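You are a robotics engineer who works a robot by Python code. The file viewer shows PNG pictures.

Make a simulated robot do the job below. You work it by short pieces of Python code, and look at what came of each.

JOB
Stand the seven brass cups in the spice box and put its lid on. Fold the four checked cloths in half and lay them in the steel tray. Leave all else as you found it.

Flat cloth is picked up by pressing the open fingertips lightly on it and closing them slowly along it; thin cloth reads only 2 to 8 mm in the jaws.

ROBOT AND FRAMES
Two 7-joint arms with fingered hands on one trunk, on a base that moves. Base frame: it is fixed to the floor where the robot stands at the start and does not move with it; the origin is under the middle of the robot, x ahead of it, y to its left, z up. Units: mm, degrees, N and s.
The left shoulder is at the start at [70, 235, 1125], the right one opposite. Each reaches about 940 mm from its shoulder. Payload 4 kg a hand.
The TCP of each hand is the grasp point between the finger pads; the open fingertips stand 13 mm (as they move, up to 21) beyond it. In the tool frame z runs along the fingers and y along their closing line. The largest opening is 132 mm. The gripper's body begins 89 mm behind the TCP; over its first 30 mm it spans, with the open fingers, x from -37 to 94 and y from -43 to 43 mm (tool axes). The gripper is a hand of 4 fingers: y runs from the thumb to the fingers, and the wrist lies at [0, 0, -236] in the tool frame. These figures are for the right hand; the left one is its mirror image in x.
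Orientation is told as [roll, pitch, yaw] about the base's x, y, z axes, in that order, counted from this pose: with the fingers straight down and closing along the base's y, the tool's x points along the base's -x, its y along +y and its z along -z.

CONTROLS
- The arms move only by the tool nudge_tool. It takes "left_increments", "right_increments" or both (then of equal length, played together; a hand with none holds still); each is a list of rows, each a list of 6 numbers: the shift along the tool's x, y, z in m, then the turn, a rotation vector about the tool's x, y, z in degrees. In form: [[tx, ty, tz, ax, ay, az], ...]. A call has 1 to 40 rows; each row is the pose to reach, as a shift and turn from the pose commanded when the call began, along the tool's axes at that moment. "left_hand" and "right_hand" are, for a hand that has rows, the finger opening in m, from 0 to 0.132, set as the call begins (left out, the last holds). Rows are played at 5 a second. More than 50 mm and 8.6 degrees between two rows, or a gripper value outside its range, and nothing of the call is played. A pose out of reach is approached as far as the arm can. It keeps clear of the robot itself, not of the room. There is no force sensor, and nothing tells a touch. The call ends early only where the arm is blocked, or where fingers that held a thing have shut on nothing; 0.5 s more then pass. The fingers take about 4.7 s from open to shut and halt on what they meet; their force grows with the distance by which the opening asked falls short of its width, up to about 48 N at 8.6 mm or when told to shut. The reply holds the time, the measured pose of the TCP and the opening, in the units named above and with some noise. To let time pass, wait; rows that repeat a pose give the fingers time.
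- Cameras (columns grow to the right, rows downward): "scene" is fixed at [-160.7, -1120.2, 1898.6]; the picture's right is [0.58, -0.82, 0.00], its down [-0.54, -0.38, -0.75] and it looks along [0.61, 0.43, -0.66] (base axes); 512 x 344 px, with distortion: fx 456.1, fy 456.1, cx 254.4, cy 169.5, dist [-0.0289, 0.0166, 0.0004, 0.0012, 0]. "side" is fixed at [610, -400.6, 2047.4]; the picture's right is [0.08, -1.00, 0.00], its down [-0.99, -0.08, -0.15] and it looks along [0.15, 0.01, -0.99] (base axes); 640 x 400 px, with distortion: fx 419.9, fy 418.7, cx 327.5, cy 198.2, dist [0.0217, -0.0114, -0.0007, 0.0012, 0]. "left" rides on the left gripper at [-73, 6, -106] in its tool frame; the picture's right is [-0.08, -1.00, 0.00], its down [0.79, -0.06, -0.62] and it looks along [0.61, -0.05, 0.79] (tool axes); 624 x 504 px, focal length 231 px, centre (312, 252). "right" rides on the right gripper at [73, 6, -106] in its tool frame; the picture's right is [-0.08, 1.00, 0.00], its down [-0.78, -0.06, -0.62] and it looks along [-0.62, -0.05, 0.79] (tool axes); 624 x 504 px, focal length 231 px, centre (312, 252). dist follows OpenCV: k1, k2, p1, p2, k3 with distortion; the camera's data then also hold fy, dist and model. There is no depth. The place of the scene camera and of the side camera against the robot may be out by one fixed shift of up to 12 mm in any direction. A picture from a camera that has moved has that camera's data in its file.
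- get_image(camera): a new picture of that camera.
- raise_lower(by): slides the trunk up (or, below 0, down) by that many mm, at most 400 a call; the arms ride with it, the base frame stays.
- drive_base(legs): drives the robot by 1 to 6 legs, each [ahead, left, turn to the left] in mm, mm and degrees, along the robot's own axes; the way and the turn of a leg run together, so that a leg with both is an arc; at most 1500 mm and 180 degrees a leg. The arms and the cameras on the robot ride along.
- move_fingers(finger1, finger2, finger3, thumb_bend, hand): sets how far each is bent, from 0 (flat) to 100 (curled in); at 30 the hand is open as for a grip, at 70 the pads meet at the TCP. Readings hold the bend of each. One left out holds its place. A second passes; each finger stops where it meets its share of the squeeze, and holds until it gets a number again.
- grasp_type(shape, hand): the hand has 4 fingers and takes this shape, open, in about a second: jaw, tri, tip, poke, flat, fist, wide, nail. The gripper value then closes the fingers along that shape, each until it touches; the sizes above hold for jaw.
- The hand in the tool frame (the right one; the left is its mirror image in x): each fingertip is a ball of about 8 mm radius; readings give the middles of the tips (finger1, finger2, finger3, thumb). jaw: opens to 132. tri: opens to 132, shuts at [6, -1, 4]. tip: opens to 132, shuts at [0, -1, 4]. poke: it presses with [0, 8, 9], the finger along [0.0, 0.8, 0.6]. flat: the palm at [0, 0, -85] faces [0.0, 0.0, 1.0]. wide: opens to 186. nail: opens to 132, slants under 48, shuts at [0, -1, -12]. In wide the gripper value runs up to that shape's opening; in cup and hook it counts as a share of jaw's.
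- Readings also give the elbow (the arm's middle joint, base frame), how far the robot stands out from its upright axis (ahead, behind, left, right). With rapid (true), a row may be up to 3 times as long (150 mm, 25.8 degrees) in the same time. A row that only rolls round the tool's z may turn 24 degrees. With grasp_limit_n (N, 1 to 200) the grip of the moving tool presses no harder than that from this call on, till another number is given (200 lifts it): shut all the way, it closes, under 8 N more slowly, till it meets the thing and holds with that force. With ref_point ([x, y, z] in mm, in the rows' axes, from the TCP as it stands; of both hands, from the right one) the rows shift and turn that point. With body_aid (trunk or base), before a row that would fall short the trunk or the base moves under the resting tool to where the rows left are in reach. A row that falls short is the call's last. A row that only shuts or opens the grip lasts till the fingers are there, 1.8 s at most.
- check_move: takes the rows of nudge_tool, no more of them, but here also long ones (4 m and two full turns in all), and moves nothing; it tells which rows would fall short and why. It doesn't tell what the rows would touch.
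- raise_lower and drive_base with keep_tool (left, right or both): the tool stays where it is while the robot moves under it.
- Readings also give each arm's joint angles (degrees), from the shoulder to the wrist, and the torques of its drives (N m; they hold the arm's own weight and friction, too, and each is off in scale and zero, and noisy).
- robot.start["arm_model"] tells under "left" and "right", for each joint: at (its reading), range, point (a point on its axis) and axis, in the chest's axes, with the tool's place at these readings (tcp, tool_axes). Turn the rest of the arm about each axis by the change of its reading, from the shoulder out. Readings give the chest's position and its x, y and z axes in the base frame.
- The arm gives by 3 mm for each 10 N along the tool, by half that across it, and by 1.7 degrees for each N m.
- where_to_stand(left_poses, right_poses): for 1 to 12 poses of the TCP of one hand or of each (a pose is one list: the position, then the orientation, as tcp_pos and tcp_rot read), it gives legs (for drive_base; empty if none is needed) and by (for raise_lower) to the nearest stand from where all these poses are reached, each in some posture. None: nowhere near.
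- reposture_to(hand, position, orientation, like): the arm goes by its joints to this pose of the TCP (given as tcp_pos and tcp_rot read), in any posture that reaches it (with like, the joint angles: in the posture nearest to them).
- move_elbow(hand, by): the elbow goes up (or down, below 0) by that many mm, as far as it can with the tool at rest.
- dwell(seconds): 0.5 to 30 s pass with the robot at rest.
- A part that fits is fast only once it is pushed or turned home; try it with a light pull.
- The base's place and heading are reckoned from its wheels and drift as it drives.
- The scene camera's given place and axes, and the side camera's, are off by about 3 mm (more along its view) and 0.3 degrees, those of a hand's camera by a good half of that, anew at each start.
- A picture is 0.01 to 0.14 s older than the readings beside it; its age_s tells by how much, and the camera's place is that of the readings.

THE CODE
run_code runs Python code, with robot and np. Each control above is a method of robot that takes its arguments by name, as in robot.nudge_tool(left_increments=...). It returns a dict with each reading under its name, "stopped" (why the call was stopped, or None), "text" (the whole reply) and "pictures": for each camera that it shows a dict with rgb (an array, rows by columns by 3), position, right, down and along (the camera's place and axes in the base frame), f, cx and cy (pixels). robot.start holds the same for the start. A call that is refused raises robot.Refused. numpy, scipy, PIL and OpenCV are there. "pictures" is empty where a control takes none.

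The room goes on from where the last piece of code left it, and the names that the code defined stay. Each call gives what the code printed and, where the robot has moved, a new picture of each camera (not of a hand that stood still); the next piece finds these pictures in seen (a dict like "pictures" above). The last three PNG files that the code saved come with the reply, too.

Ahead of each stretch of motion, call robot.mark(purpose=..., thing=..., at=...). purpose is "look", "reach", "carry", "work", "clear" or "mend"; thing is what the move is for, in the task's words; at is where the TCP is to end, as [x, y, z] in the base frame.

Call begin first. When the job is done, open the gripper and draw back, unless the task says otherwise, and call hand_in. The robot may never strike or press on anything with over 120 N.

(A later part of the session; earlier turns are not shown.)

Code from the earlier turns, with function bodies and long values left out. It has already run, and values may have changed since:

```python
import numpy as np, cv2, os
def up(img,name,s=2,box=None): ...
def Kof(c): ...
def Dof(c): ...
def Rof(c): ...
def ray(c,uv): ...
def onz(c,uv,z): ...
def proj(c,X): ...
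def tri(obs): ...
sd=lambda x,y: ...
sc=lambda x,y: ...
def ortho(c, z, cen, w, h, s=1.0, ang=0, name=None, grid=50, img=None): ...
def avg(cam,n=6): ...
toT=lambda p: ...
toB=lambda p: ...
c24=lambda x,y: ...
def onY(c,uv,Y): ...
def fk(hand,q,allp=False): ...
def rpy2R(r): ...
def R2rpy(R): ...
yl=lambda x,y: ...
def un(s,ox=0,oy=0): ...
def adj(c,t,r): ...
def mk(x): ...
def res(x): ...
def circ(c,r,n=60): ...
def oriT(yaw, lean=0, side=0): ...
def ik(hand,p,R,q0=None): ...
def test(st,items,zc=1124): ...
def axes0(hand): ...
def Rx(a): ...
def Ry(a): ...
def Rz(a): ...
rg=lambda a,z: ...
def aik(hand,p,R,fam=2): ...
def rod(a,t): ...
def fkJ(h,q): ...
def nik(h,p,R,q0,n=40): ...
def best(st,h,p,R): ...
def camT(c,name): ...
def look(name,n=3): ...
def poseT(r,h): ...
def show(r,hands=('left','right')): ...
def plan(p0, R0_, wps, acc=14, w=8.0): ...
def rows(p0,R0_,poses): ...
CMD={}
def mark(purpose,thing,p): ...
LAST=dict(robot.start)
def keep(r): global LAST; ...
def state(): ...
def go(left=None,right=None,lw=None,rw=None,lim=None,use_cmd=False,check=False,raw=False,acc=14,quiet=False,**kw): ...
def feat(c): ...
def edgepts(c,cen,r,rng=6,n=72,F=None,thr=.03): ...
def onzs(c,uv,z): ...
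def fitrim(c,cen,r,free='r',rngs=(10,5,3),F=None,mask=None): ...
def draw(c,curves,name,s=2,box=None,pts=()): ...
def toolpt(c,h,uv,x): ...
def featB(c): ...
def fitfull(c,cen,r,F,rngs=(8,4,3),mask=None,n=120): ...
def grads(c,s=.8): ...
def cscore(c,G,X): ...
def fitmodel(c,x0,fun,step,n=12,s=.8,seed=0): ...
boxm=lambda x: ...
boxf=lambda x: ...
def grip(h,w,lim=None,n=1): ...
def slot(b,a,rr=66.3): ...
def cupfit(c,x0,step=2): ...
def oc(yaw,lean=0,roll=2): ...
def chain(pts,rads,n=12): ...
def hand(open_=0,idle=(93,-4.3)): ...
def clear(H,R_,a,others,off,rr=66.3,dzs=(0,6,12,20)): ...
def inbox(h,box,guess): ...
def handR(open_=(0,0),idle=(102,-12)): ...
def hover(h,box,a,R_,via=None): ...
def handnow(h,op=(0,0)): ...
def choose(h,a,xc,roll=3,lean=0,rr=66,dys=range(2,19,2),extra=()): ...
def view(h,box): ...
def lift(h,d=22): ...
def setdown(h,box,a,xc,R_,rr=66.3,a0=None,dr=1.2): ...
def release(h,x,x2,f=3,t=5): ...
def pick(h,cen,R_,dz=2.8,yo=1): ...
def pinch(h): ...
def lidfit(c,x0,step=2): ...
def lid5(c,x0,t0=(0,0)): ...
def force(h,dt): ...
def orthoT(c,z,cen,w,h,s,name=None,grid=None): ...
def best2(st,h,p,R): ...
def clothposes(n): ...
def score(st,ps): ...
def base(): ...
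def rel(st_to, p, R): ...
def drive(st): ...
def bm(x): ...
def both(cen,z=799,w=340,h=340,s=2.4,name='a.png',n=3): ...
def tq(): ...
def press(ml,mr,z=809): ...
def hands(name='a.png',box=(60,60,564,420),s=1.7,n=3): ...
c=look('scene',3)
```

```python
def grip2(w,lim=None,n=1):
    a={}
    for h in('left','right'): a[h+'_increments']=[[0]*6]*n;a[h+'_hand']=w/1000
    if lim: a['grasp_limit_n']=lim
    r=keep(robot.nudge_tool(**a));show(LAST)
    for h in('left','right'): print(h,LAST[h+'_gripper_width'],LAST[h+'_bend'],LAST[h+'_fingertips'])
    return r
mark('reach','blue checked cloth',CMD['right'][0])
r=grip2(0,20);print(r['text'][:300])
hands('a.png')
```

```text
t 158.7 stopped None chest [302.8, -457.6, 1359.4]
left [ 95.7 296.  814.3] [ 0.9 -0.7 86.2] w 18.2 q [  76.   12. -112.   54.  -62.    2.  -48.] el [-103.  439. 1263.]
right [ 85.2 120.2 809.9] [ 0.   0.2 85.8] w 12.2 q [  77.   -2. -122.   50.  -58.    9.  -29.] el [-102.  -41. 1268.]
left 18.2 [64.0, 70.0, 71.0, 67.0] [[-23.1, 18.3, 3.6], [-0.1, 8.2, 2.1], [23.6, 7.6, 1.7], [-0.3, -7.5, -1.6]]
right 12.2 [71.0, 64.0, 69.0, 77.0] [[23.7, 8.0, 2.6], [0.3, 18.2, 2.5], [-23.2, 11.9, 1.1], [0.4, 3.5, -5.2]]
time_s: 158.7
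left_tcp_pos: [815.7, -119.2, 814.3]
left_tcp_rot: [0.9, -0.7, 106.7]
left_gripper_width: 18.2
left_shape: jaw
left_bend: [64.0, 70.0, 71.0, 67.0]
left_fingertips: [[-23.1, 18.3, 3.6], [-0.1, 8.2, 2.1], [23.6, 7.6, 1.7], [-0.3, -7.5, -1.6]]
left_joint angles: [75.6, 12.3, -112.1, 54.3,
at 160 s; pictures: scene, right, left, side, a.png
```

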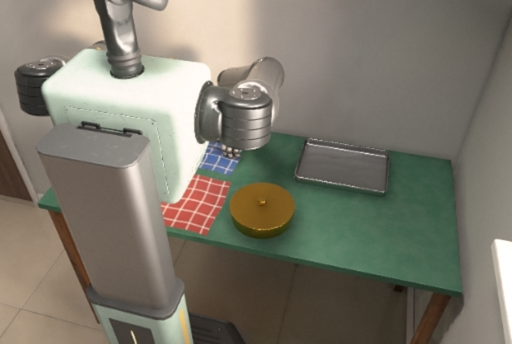

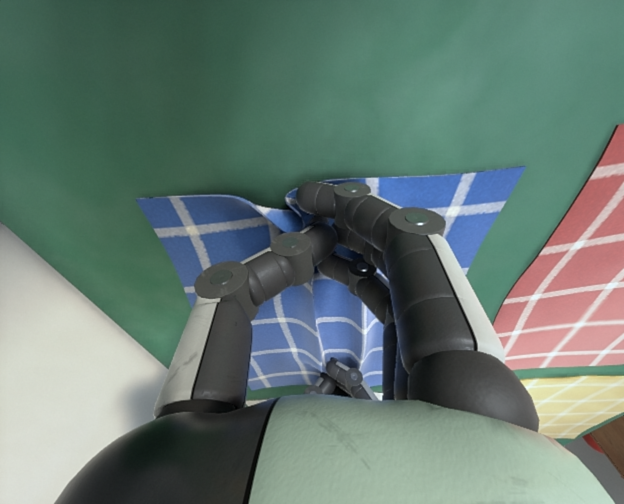

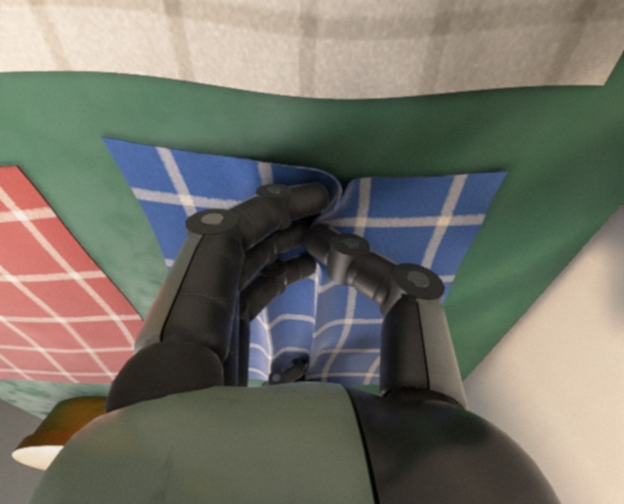

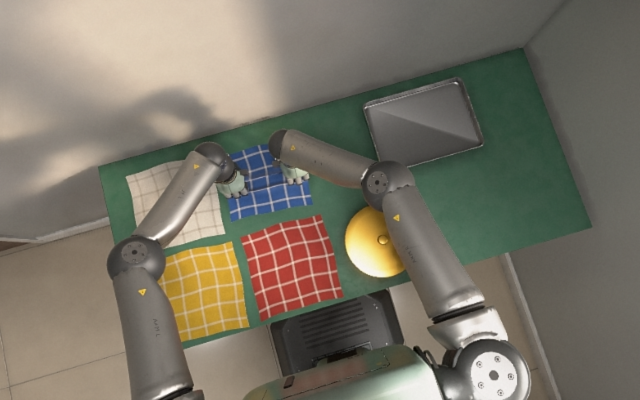

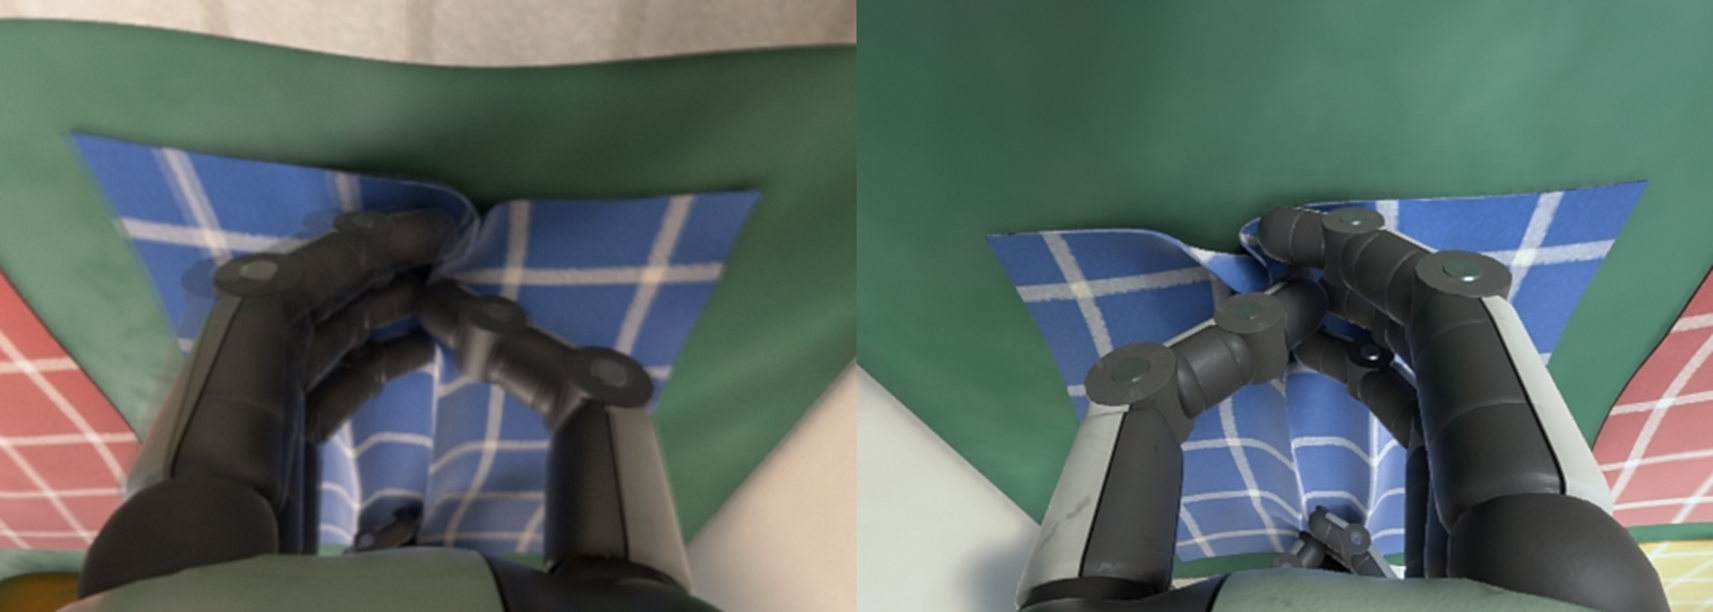

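```python
L=look('left',4);R_=look('right',4)
up(np.hstack([L['rgb'][150:330,230:410],R_['rgb'][150:330,230:410]]),'a.png',5)
c=look('side',4);up(c['rgb'][120:240,200:340],'b.png',7)
print(r['text'])
```

```text
time_s: 158.7
left_tcp_pos: [815.7, -119.2, 814.3]
left_tcp_rot: [0.9, -0.7, 106.7]
left_gripper_width: 18.2
left_shape: jaw
left_bend: [64.0, 70.0, 71.0, 67.0]
left_fingertips: [[-23.1, 18.3, 3.6], [-0.1, 8.2, 2.1], [23.6, 7.6, 1.7], [-0.3, -7.5, -1.6]]
left_joint angles: [75.6, 12.3, -112.1, 54.3, -62.5, 2.5, -48.4]
left_joint torques: [18.7, -0.54, 4.66, -1.2, 1.52, -1.21, -0.16]
left_elbow: [579.1, -54.9, 1263.0]
right_tcp_pos: [867.6, -287.5, 809.9]
right_tcp_rot: [0.0, 0.2, 106.4]
right_gripper_width: 12.2
right_shape: jaw
right_bend: [71.0, 64.0, 69.0, 77.0]
right_fingertips: [[23.7, 8.0, 2.6], [0.3, 18.2, 2.5], [-23.2, 11.9, 1.1], [0.4, 3.5, -5.2]]
right_joint angles: [77.4, -1.6, -121.7, 49.5, -57.8, 9.3, -28.6]
right_joint torques: [18.53, -0.31, 4.41, -1.73, 0.09, -0.25, 0.04]
right_elbow: [749.0, -503.9, 1268.1]
left joints allow a turn about the tool's z of: [140.0, -360.0]
right joints allow a turn about the tool's z of: [350.0, -160.0]
trunk travel left (down, up): [-839.0, 101.0]
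robot x, y, heading: [298.1, -457.1, 20.3]
stands out: [660.0, 290.0, 370.0, 300.0]
chest position: [302.8, -457.6, 1359.4]
chest axes: [[0.9372, 0.3488, -0.0019], [-0.3488, 0.9372, -0.0001], [0.0017, 0.0008, 1.0]]
at 160 s; pictures: a.png, b.png
```

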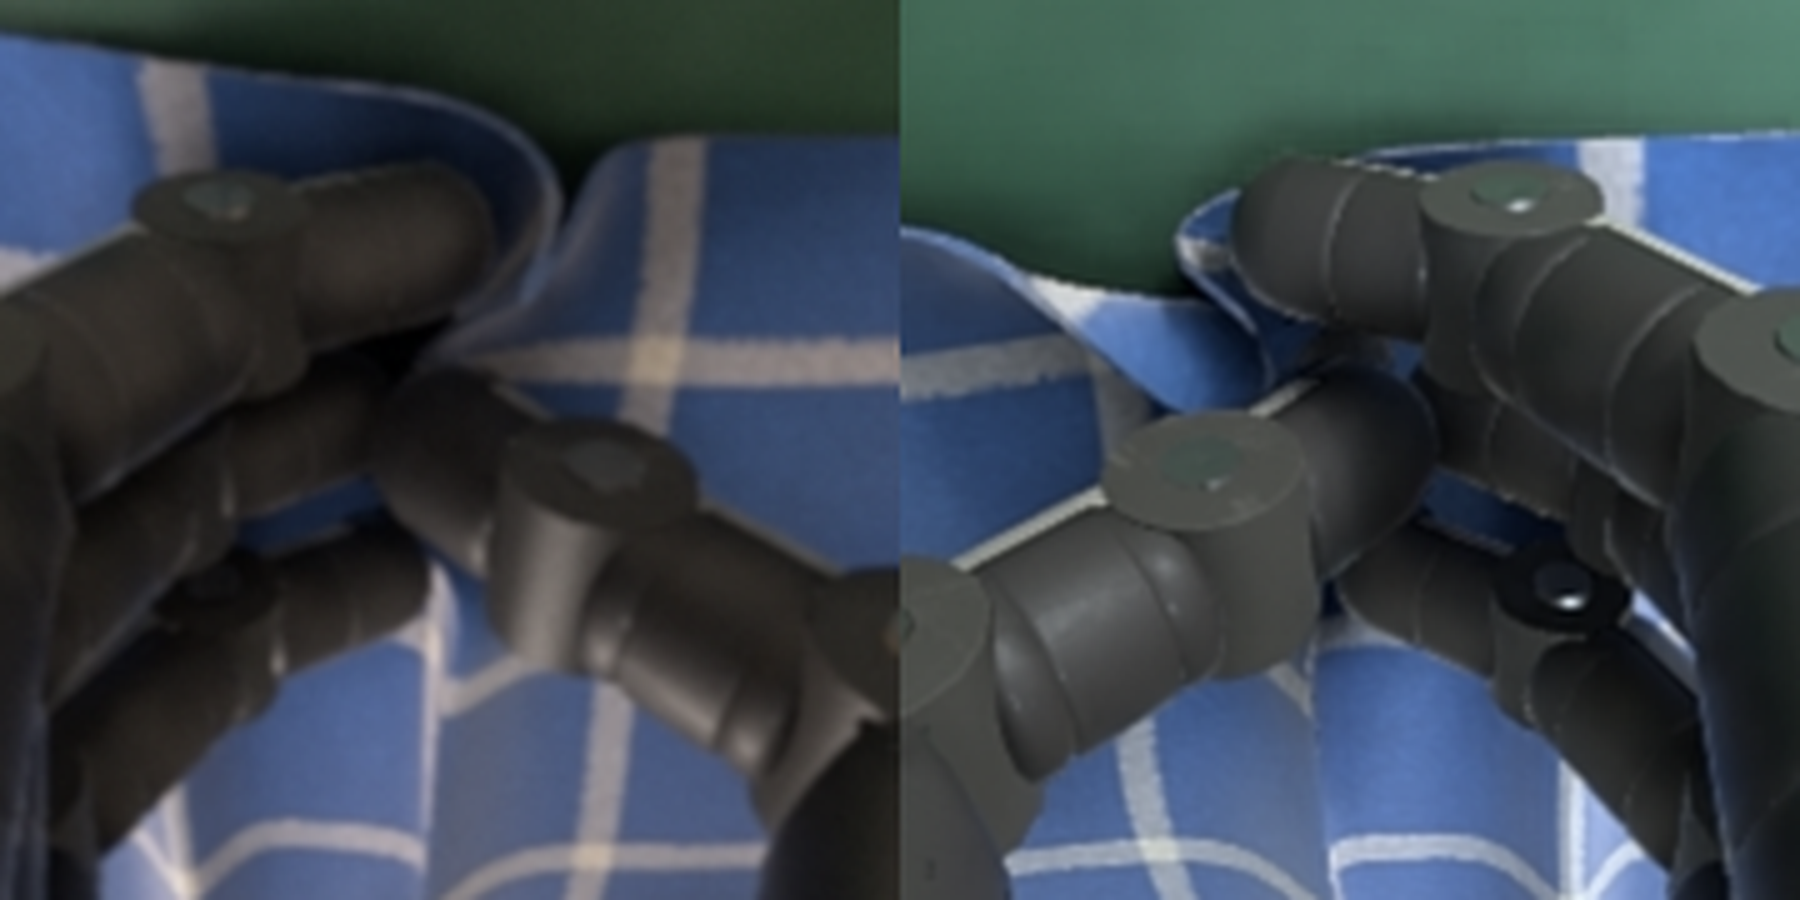

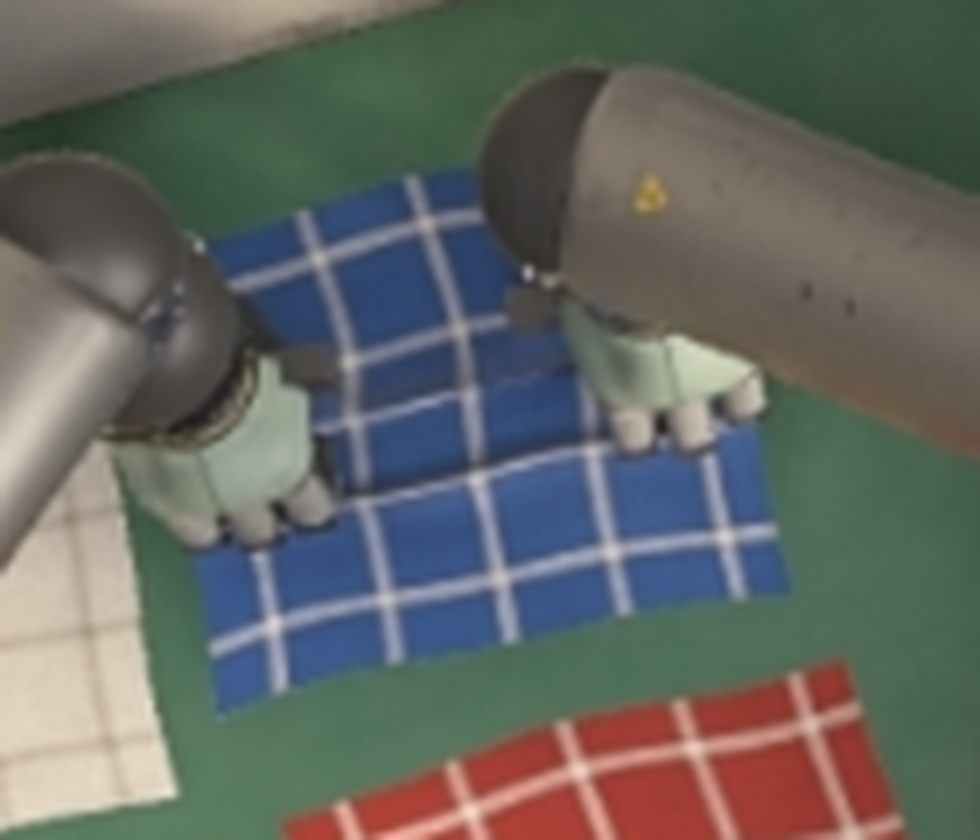

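```python
pl,Rl=CMD['left'];pr,Rr=CMD['right']
mark('work','fold the blue checked cloth',[*pr[:2],855])
r=go(left=[([*pl[:2],855],None,10)],right=[([*pr[:2],855],None,10)],use_cmd=True,acc=5)
for h in('left','right'): print(h,LAST[h+'_gripper_width'],LAST[h+'_bend'],LAST[h+'_fingertips'])
hands('a.png')
```

```text
rows 7
t 161.2 stopped stopped in row 7 (left hand): the held thing left the tool; the commanded pose is now the measured one chest [305.9, -456.0, 1359.4]
left [ 99.4 296.  855.3] [-0.  -0.1 85.8] w 0.0 q [  80.   16. -110.   63.  -65.    1.  -46.] el [-101.  463. 1288.]
right [ 87.  120.  855.1] [ 0.   0.2 85.8] w 0.0 q [  83.    2. -118.   58.  -62.    8.  -26.] el [ -93.  -62. 1300.]
time_s: 161.2
left_tcp_pos: [819.2, -117.9, 855.3]
left_tcp_rot: [0.0, -0.1, 106.3]
left_gripper_width: 0.0
left_shape: jaw
left_bend: [77.0, 69.0, 76.0, 75.0]
left_fingertips: [[-22.9, -7.3, -0.3], [0.1, 8.8, 7.4], [23.0, -6.5, 0.6], [-0.4, 0.3, -2.6]]
left_joint angles: [79.7, 16.4, -109.6, 62.8, -65.4, 0.9, -45.7]
left_joint torques: [20.5, -1.2, 6.34, 0.46, -0.39, -0.06, 0.0]
left_elbow: [573.
left 0.0 [77.0, 69.0, 76.0, 75.0] [[-22.9, -7.3, -0.3], [0.1, 8.8, 7.4], [23.0, -6.5, 0.6], [-0.4, 0.3, -2.6]]
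right 0.0 [75.0, 63.0, 73.0, 72.0] [[23.2, -3.7, 0.9], [-0.2, 19.0, 5.4], [-23.1, 2.7, 1.6], [0.5, 8.2, -2.9]]
at 161 s; pictures: scene, right, left, side, a.png
```

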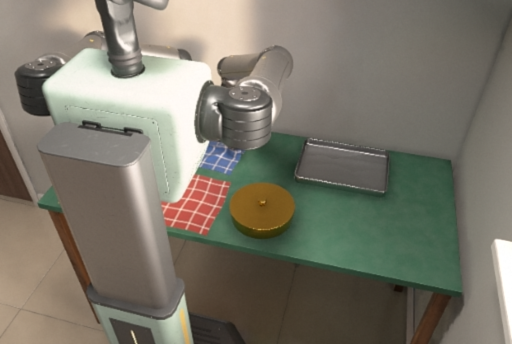

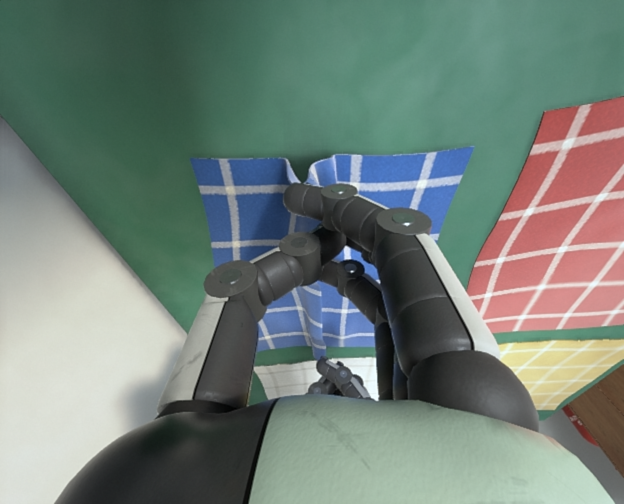

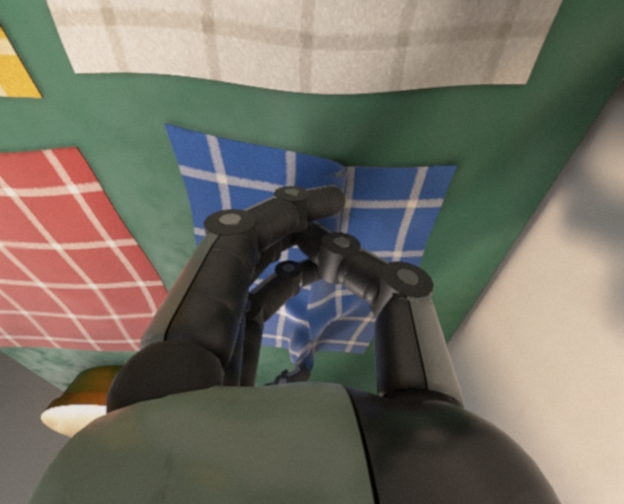

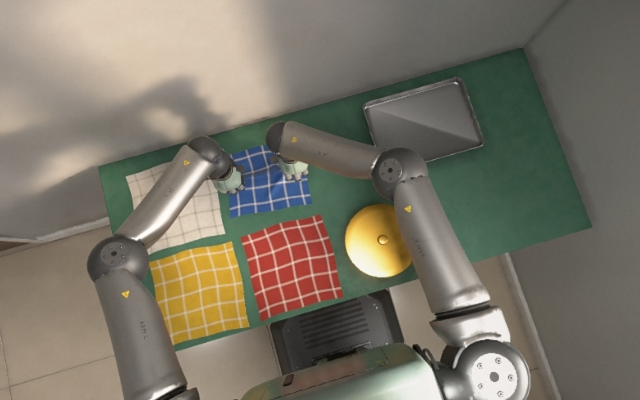

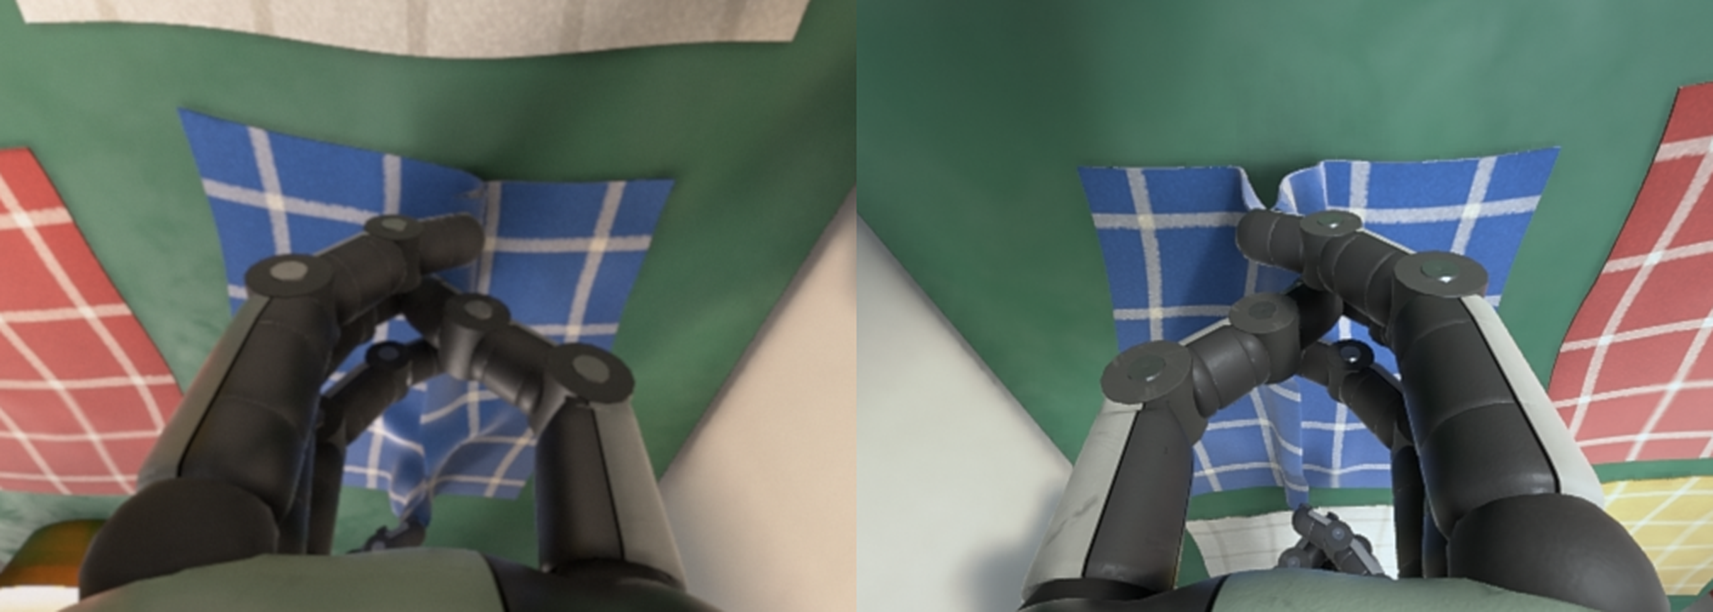

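```python
L=look('left',4);R_=look('right',4)
up(np.hstack([L['rgb'][110:400,160:470],R_['rgb'][110:400,175:485]]),'a.png',3)
c=look('side',4);up(c['rgb'][120:240,200:340],'b.png',7)
both((93,208),name='c.png')
```

```text
at 161 s; pictures: a.png, b.png, c.png
```

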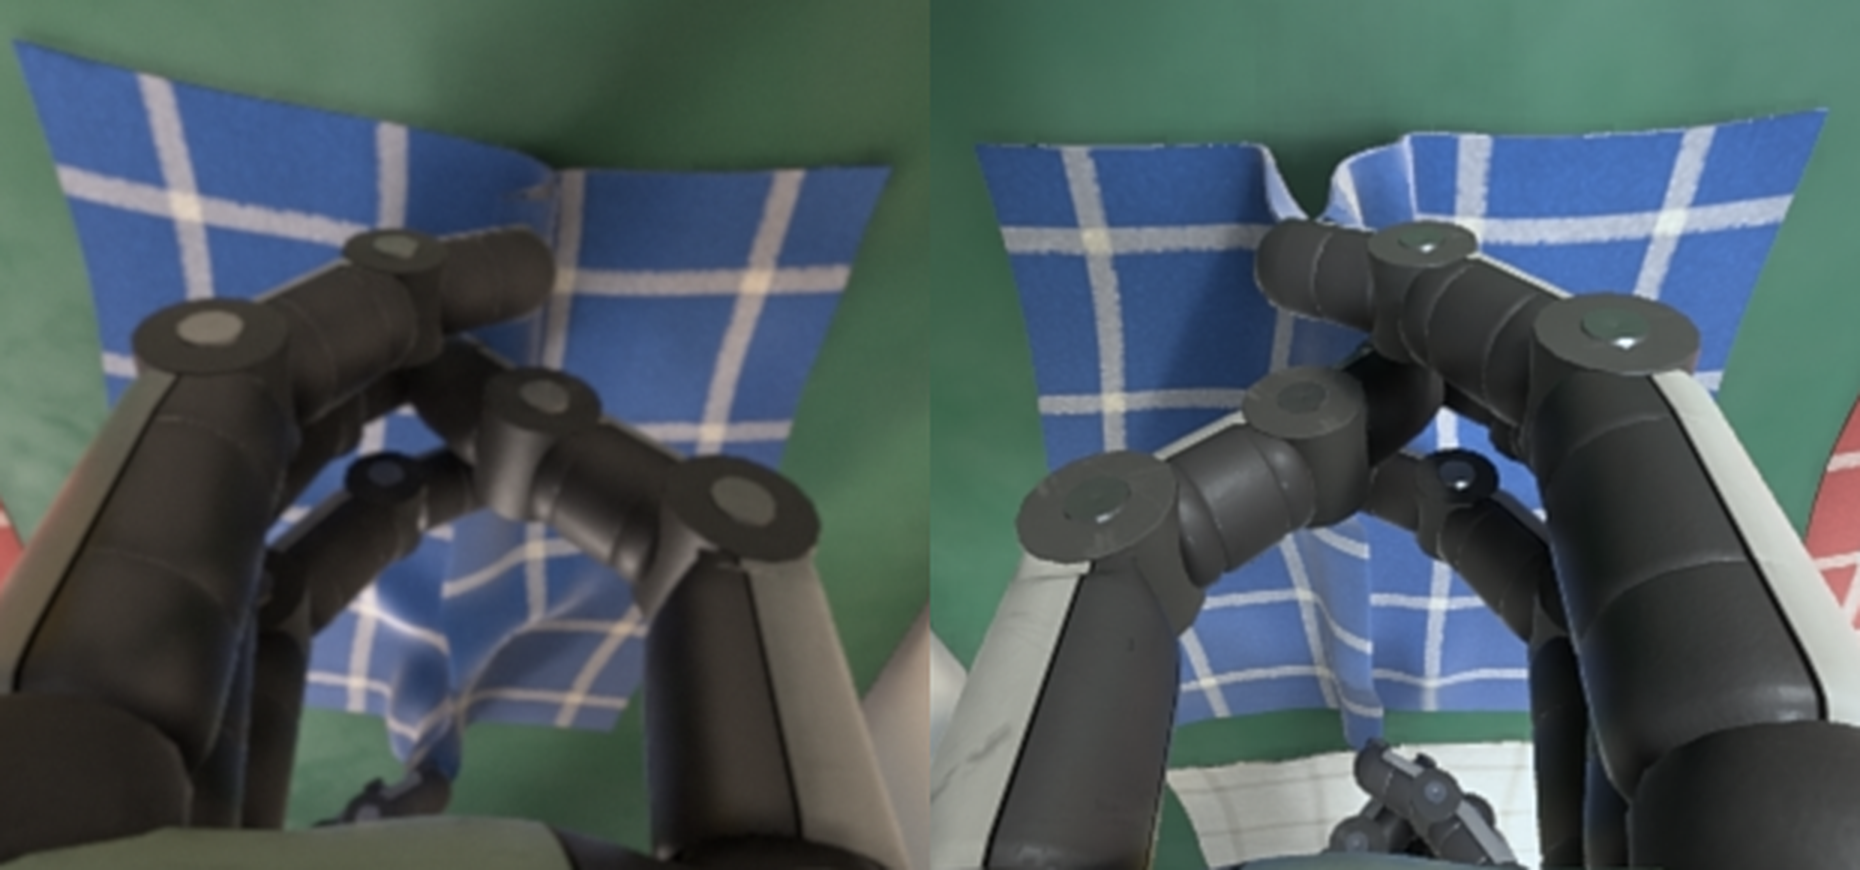

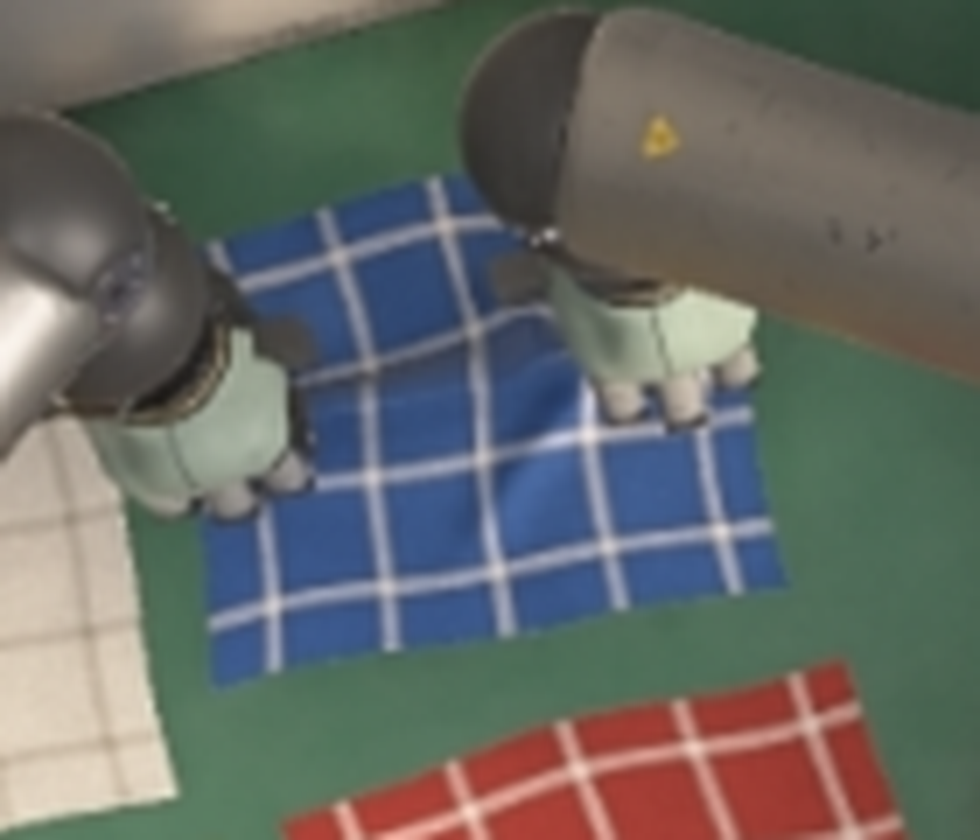

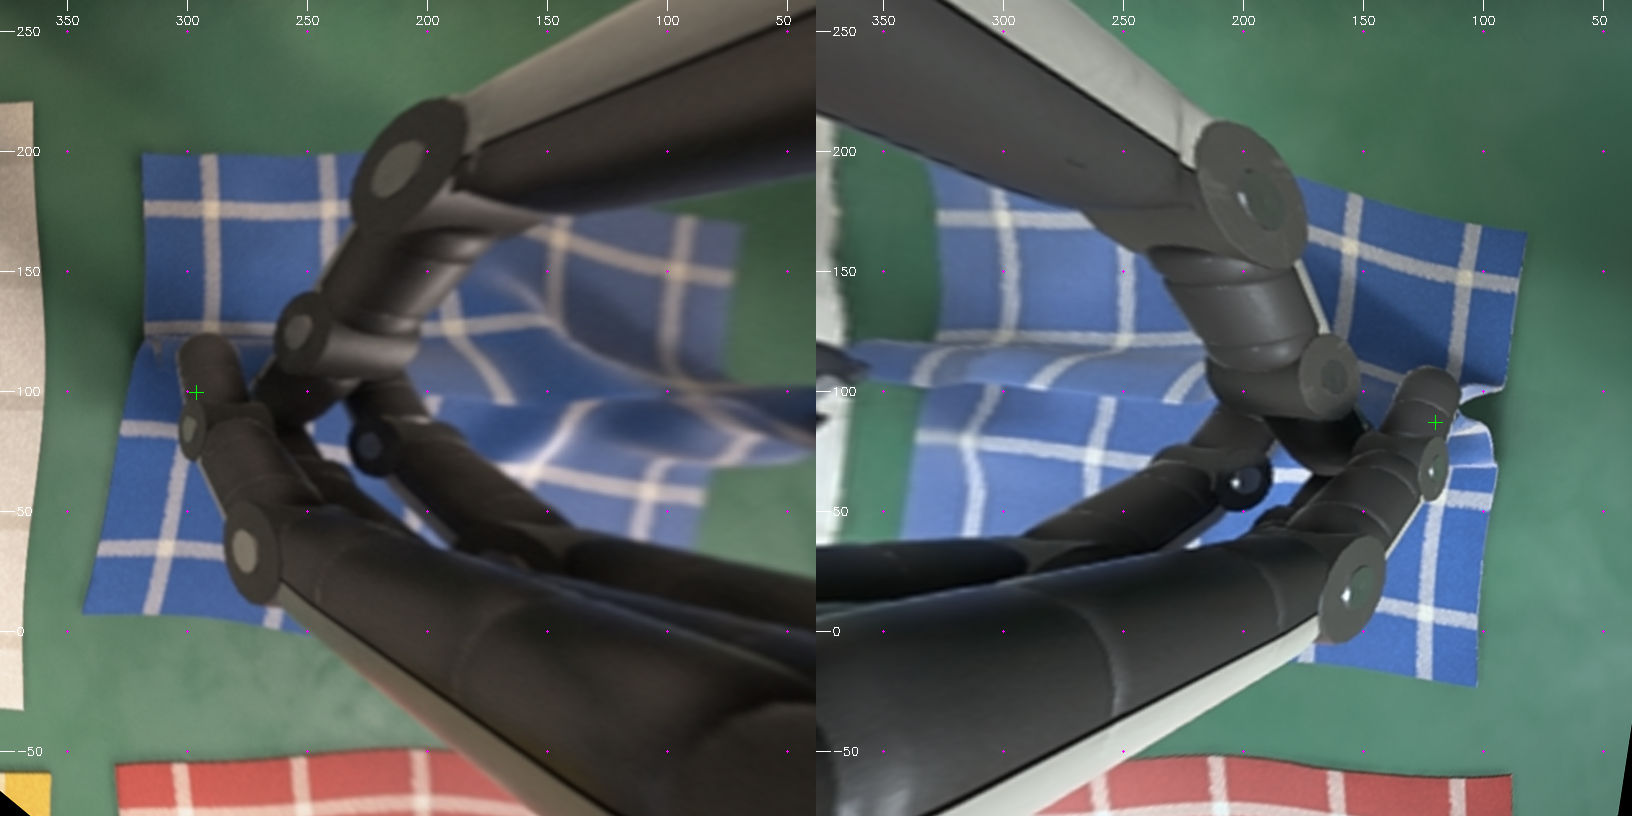

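```python
L=look('left',6);R_=look('right',6)
def gam(im,g=.7): return (255*(im/255.)**g).astype(np.uint8)
up(np.hstack([gam(L['rgb'][135:215,290:390]),gam(R_['rgb'][135:215,260:360])]),'a.png',9)
up(np.hstack([gam(L['rgb'][285:385,260:360]),gam(R_['rgb'][275:375,270:370])]),'b.png',9)
c=look('scene',6);up(c['rgb'][120:200,180:270],'c.png',10)
```

```text
at 161 s; pictures: a.png, b.png, c.png
```

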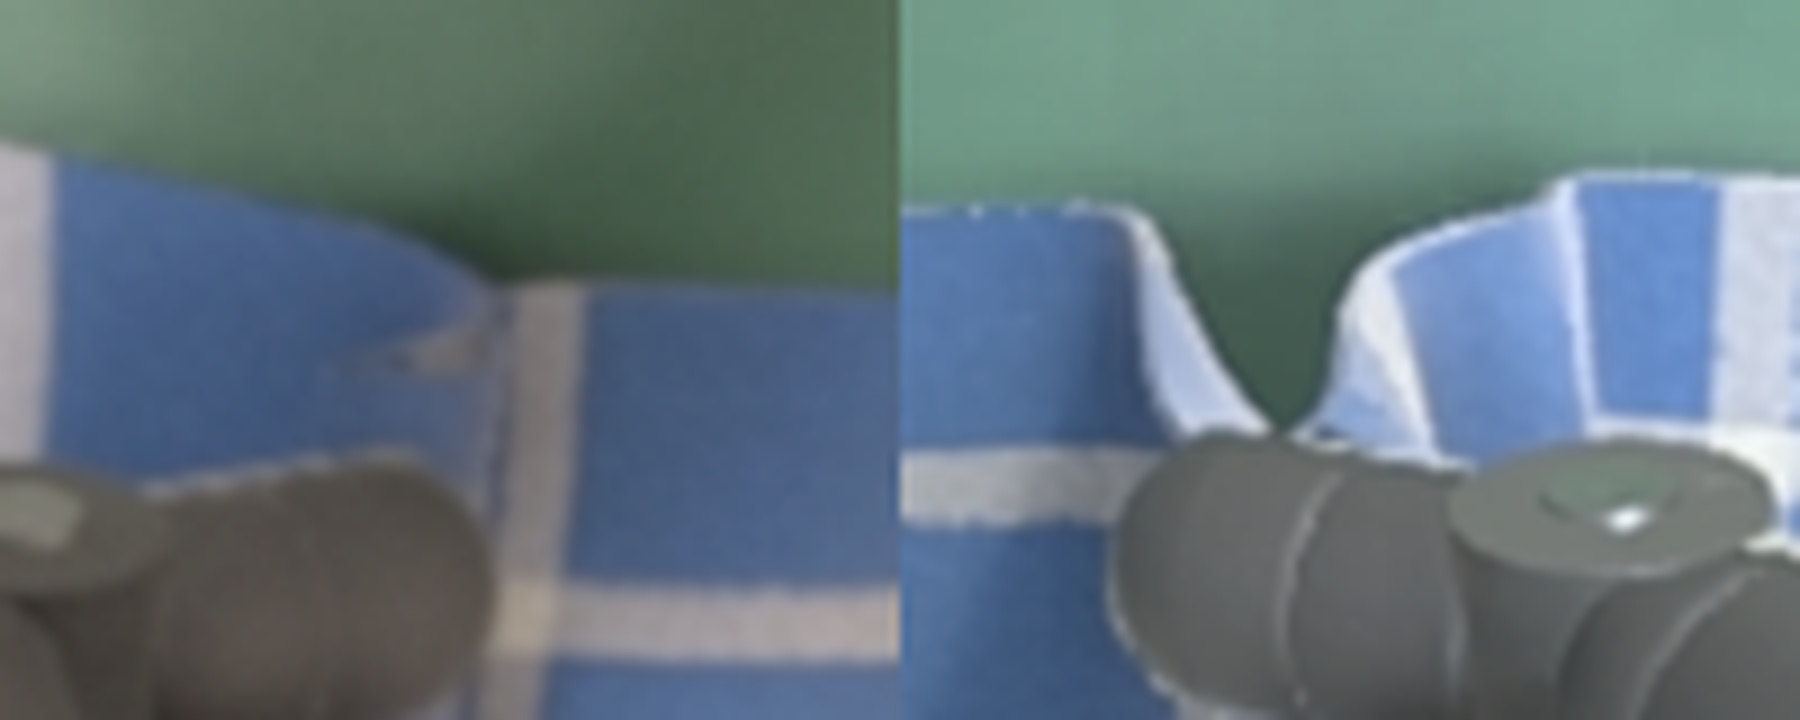

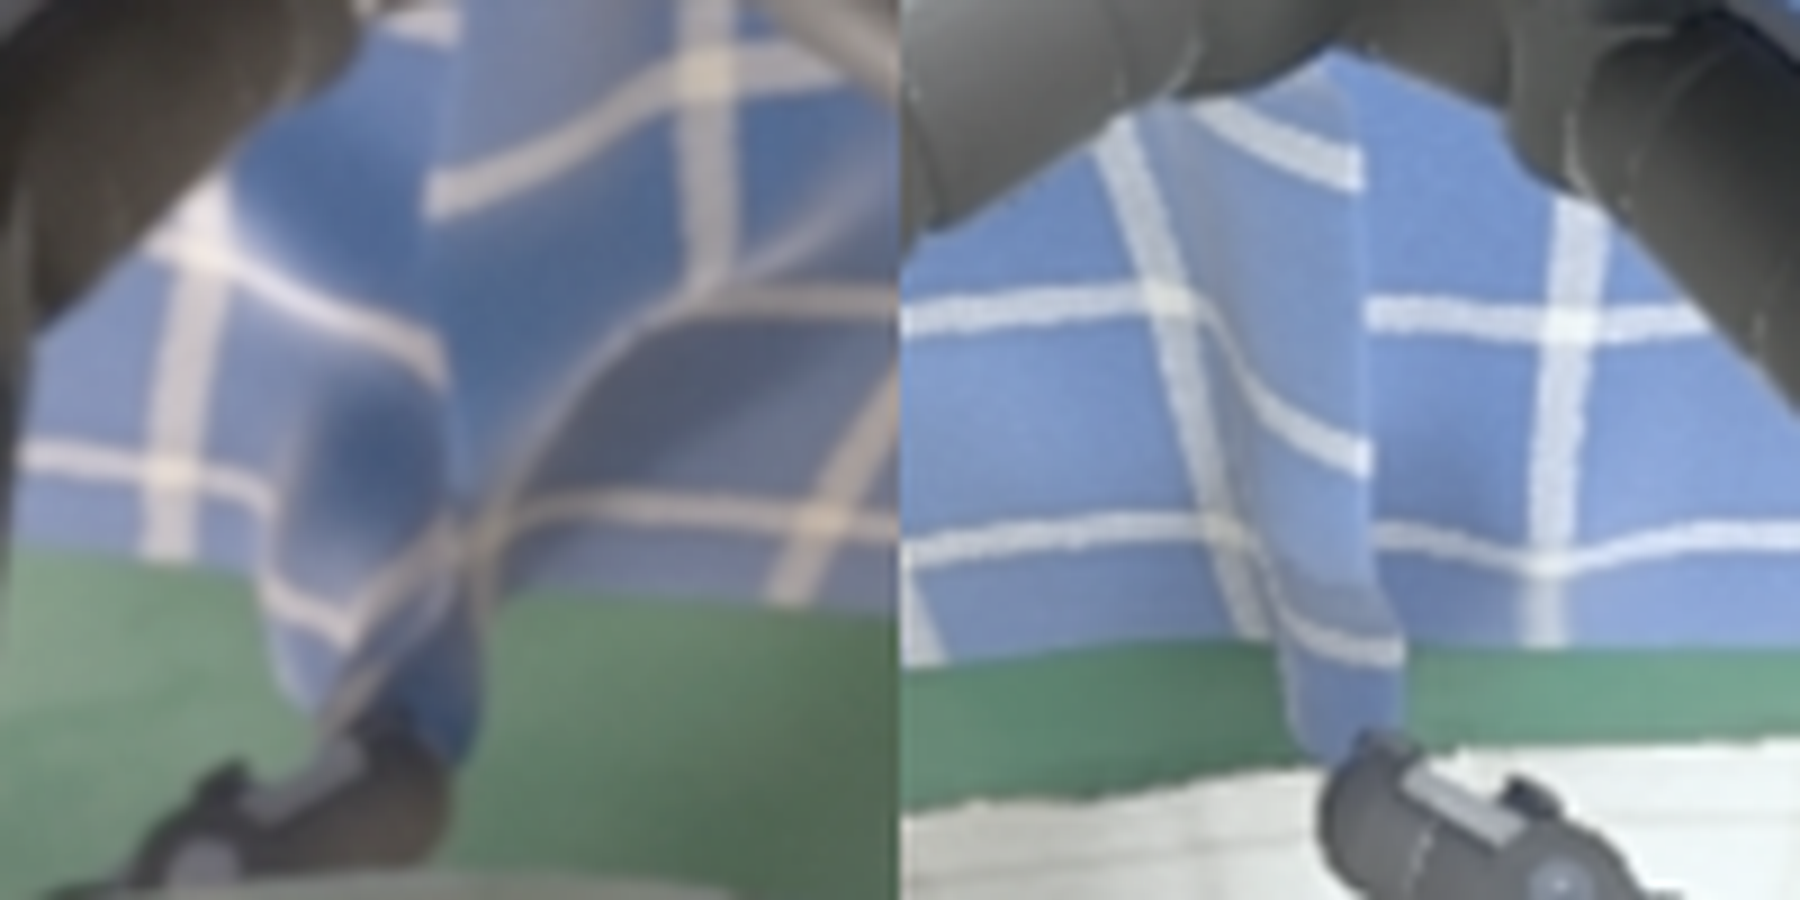

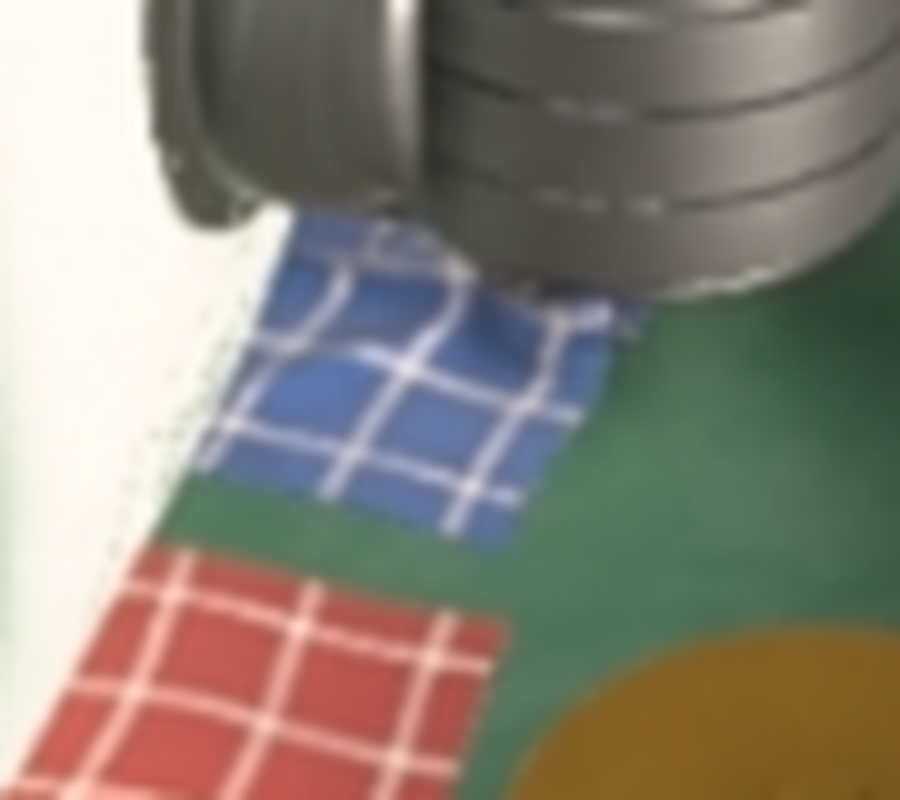

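```python
Rb=oriT(85.8,-1)
mark('mend','smooth the blue checked cloth flat',[87,122,811])
t0=tq()
r=go(left=[([107,296,846],Rb,1.3,3),([107,296,822],Rb,14,3),([107,296,814],Rb,4)],right=[([87,122,846],Rb,1.0,3),([87,122,819],Rb,14,3),([87,122,811],Rb,4)],lw=50,rw=50,lim=200)
for h in('left','right'): print(h,force(h,tq()[h]-t0[h]),LAST[h+'_bend'],LAST[h+'_fingertips'])
hands('a.png')
```

```text
rows 16
t 165.0 stopped None chest [305.1, -456.3, 1359.5]
left [107.9 295.8 816. ] [ 0.9  0.3 85.8] w 48.8 q [  76.   11. -112.   51.  -62.    4.  -51.] el [-102.  434. 1262.]
right [ 87.8 121.8 812.3] [ 0.7  0.  85.8] w 50.2 q [  77.   -2. -121.   48.  -59.   10.  -30.] el [-103.  -40. 1268.]
left [ 0.9  0.2 -4.7] [55.0, 55.0, 55.0, 55.0] [[-23.6, 33.2, 5.4], [-0.2, 33.1, 5.8], [23.0, 33.2, 5.9], [0.3, -34.2, 2.8]]
right [-0.2  0.2 -1.9] [55.0, 55.0, 55.0, 55.0] [[23.0, 33.3, 4.8], [0.3, 32.7, 5.1], [-23.0, 32.8, 5.0], [0.0, -34.0, 2.6]]
at 165 s; pictures: scene, right, left, side, a.png
```

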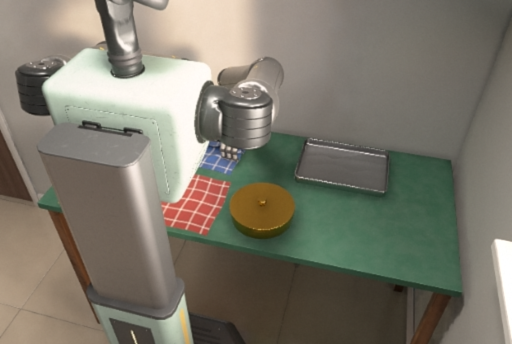

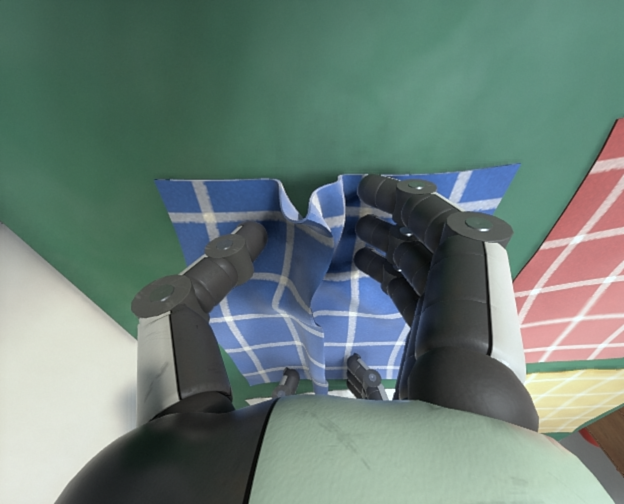

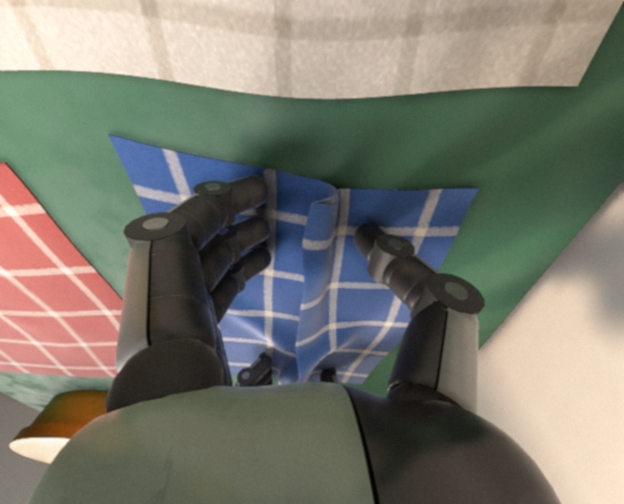

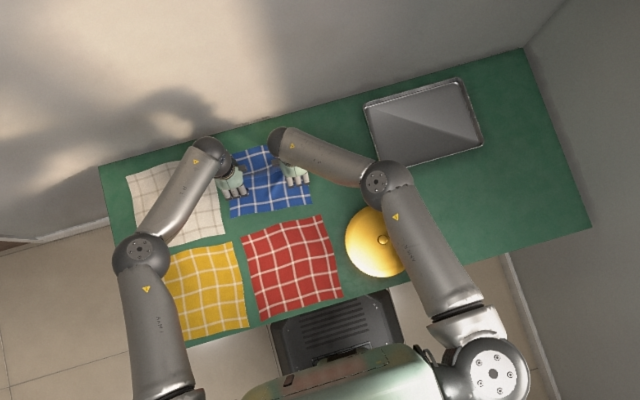

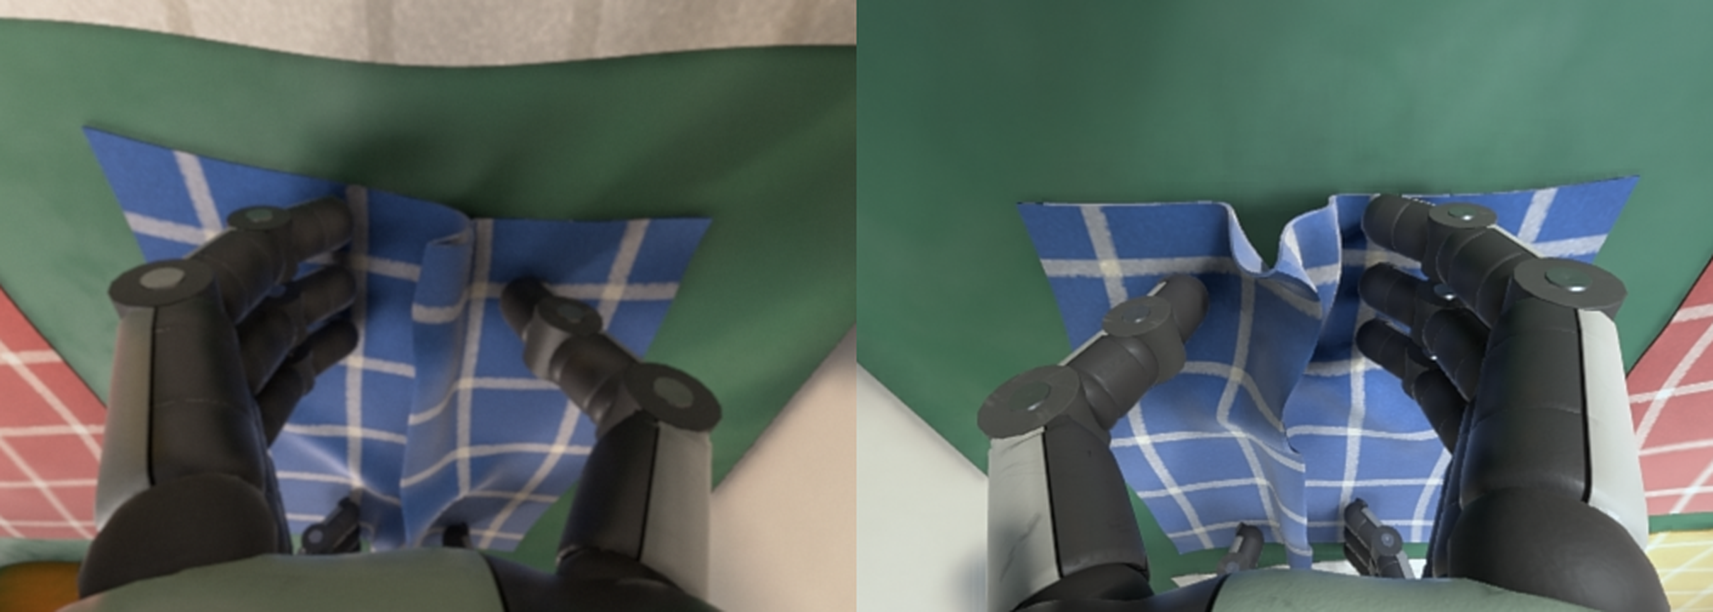

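```python
pl=CMD['left'][0];pr=CMD['right'][0]
r=go(left=[(pl,Rb)]*10,right=[(pr-[0,0,1],Rb)]*10,raw=True,use_cmd=True,lw=112,rw=112)
for h in('left','right'): print(h,force(h,tq()[h]-t0[h]),LAST[h+'_bend'],LAST[h+'_fingertips'])
hands('a.png');both((93,208),name='b.png')
```

```text
rows 10
t 168.8 stopped None chest [305.5, -456.0, 1359.4]
left [108.6 295.2 815.4] [ 0.5  0.3 85.9] w 111.5 q [  76.   12. -112.   52.  -62.    4.  -50.] el [-103.  435. 1262.]
right [ 87.7 122.4 811.8] [ 0.8  0.2 85.9] w 96.4 q [  77.   -2. -121.   48.  -59.   10.  -30.] el [-103.  -37. 1268.]
left [-1.5  0.9 -3.3] [36.0, 36.0, 36.0, 36.0] [[-23.1, 63.8, 5.5], [-0.1, 63.7, 5.2], [23.4, 64.4, 5.0], [-0.4, -65.5, 3.8]]
right [-0.9 -0.7 -2.9] [42.0, 39.0, 42.0, 41.0] [[23.5, 54.9, 4.4], [-0.2, 59.2, 6.1], [-23.1, 54.1, 6.0], [-0.2, -56.2, 2.9]]
at 169 s; pictures: scene, right, left, side, a.png, b.png
```

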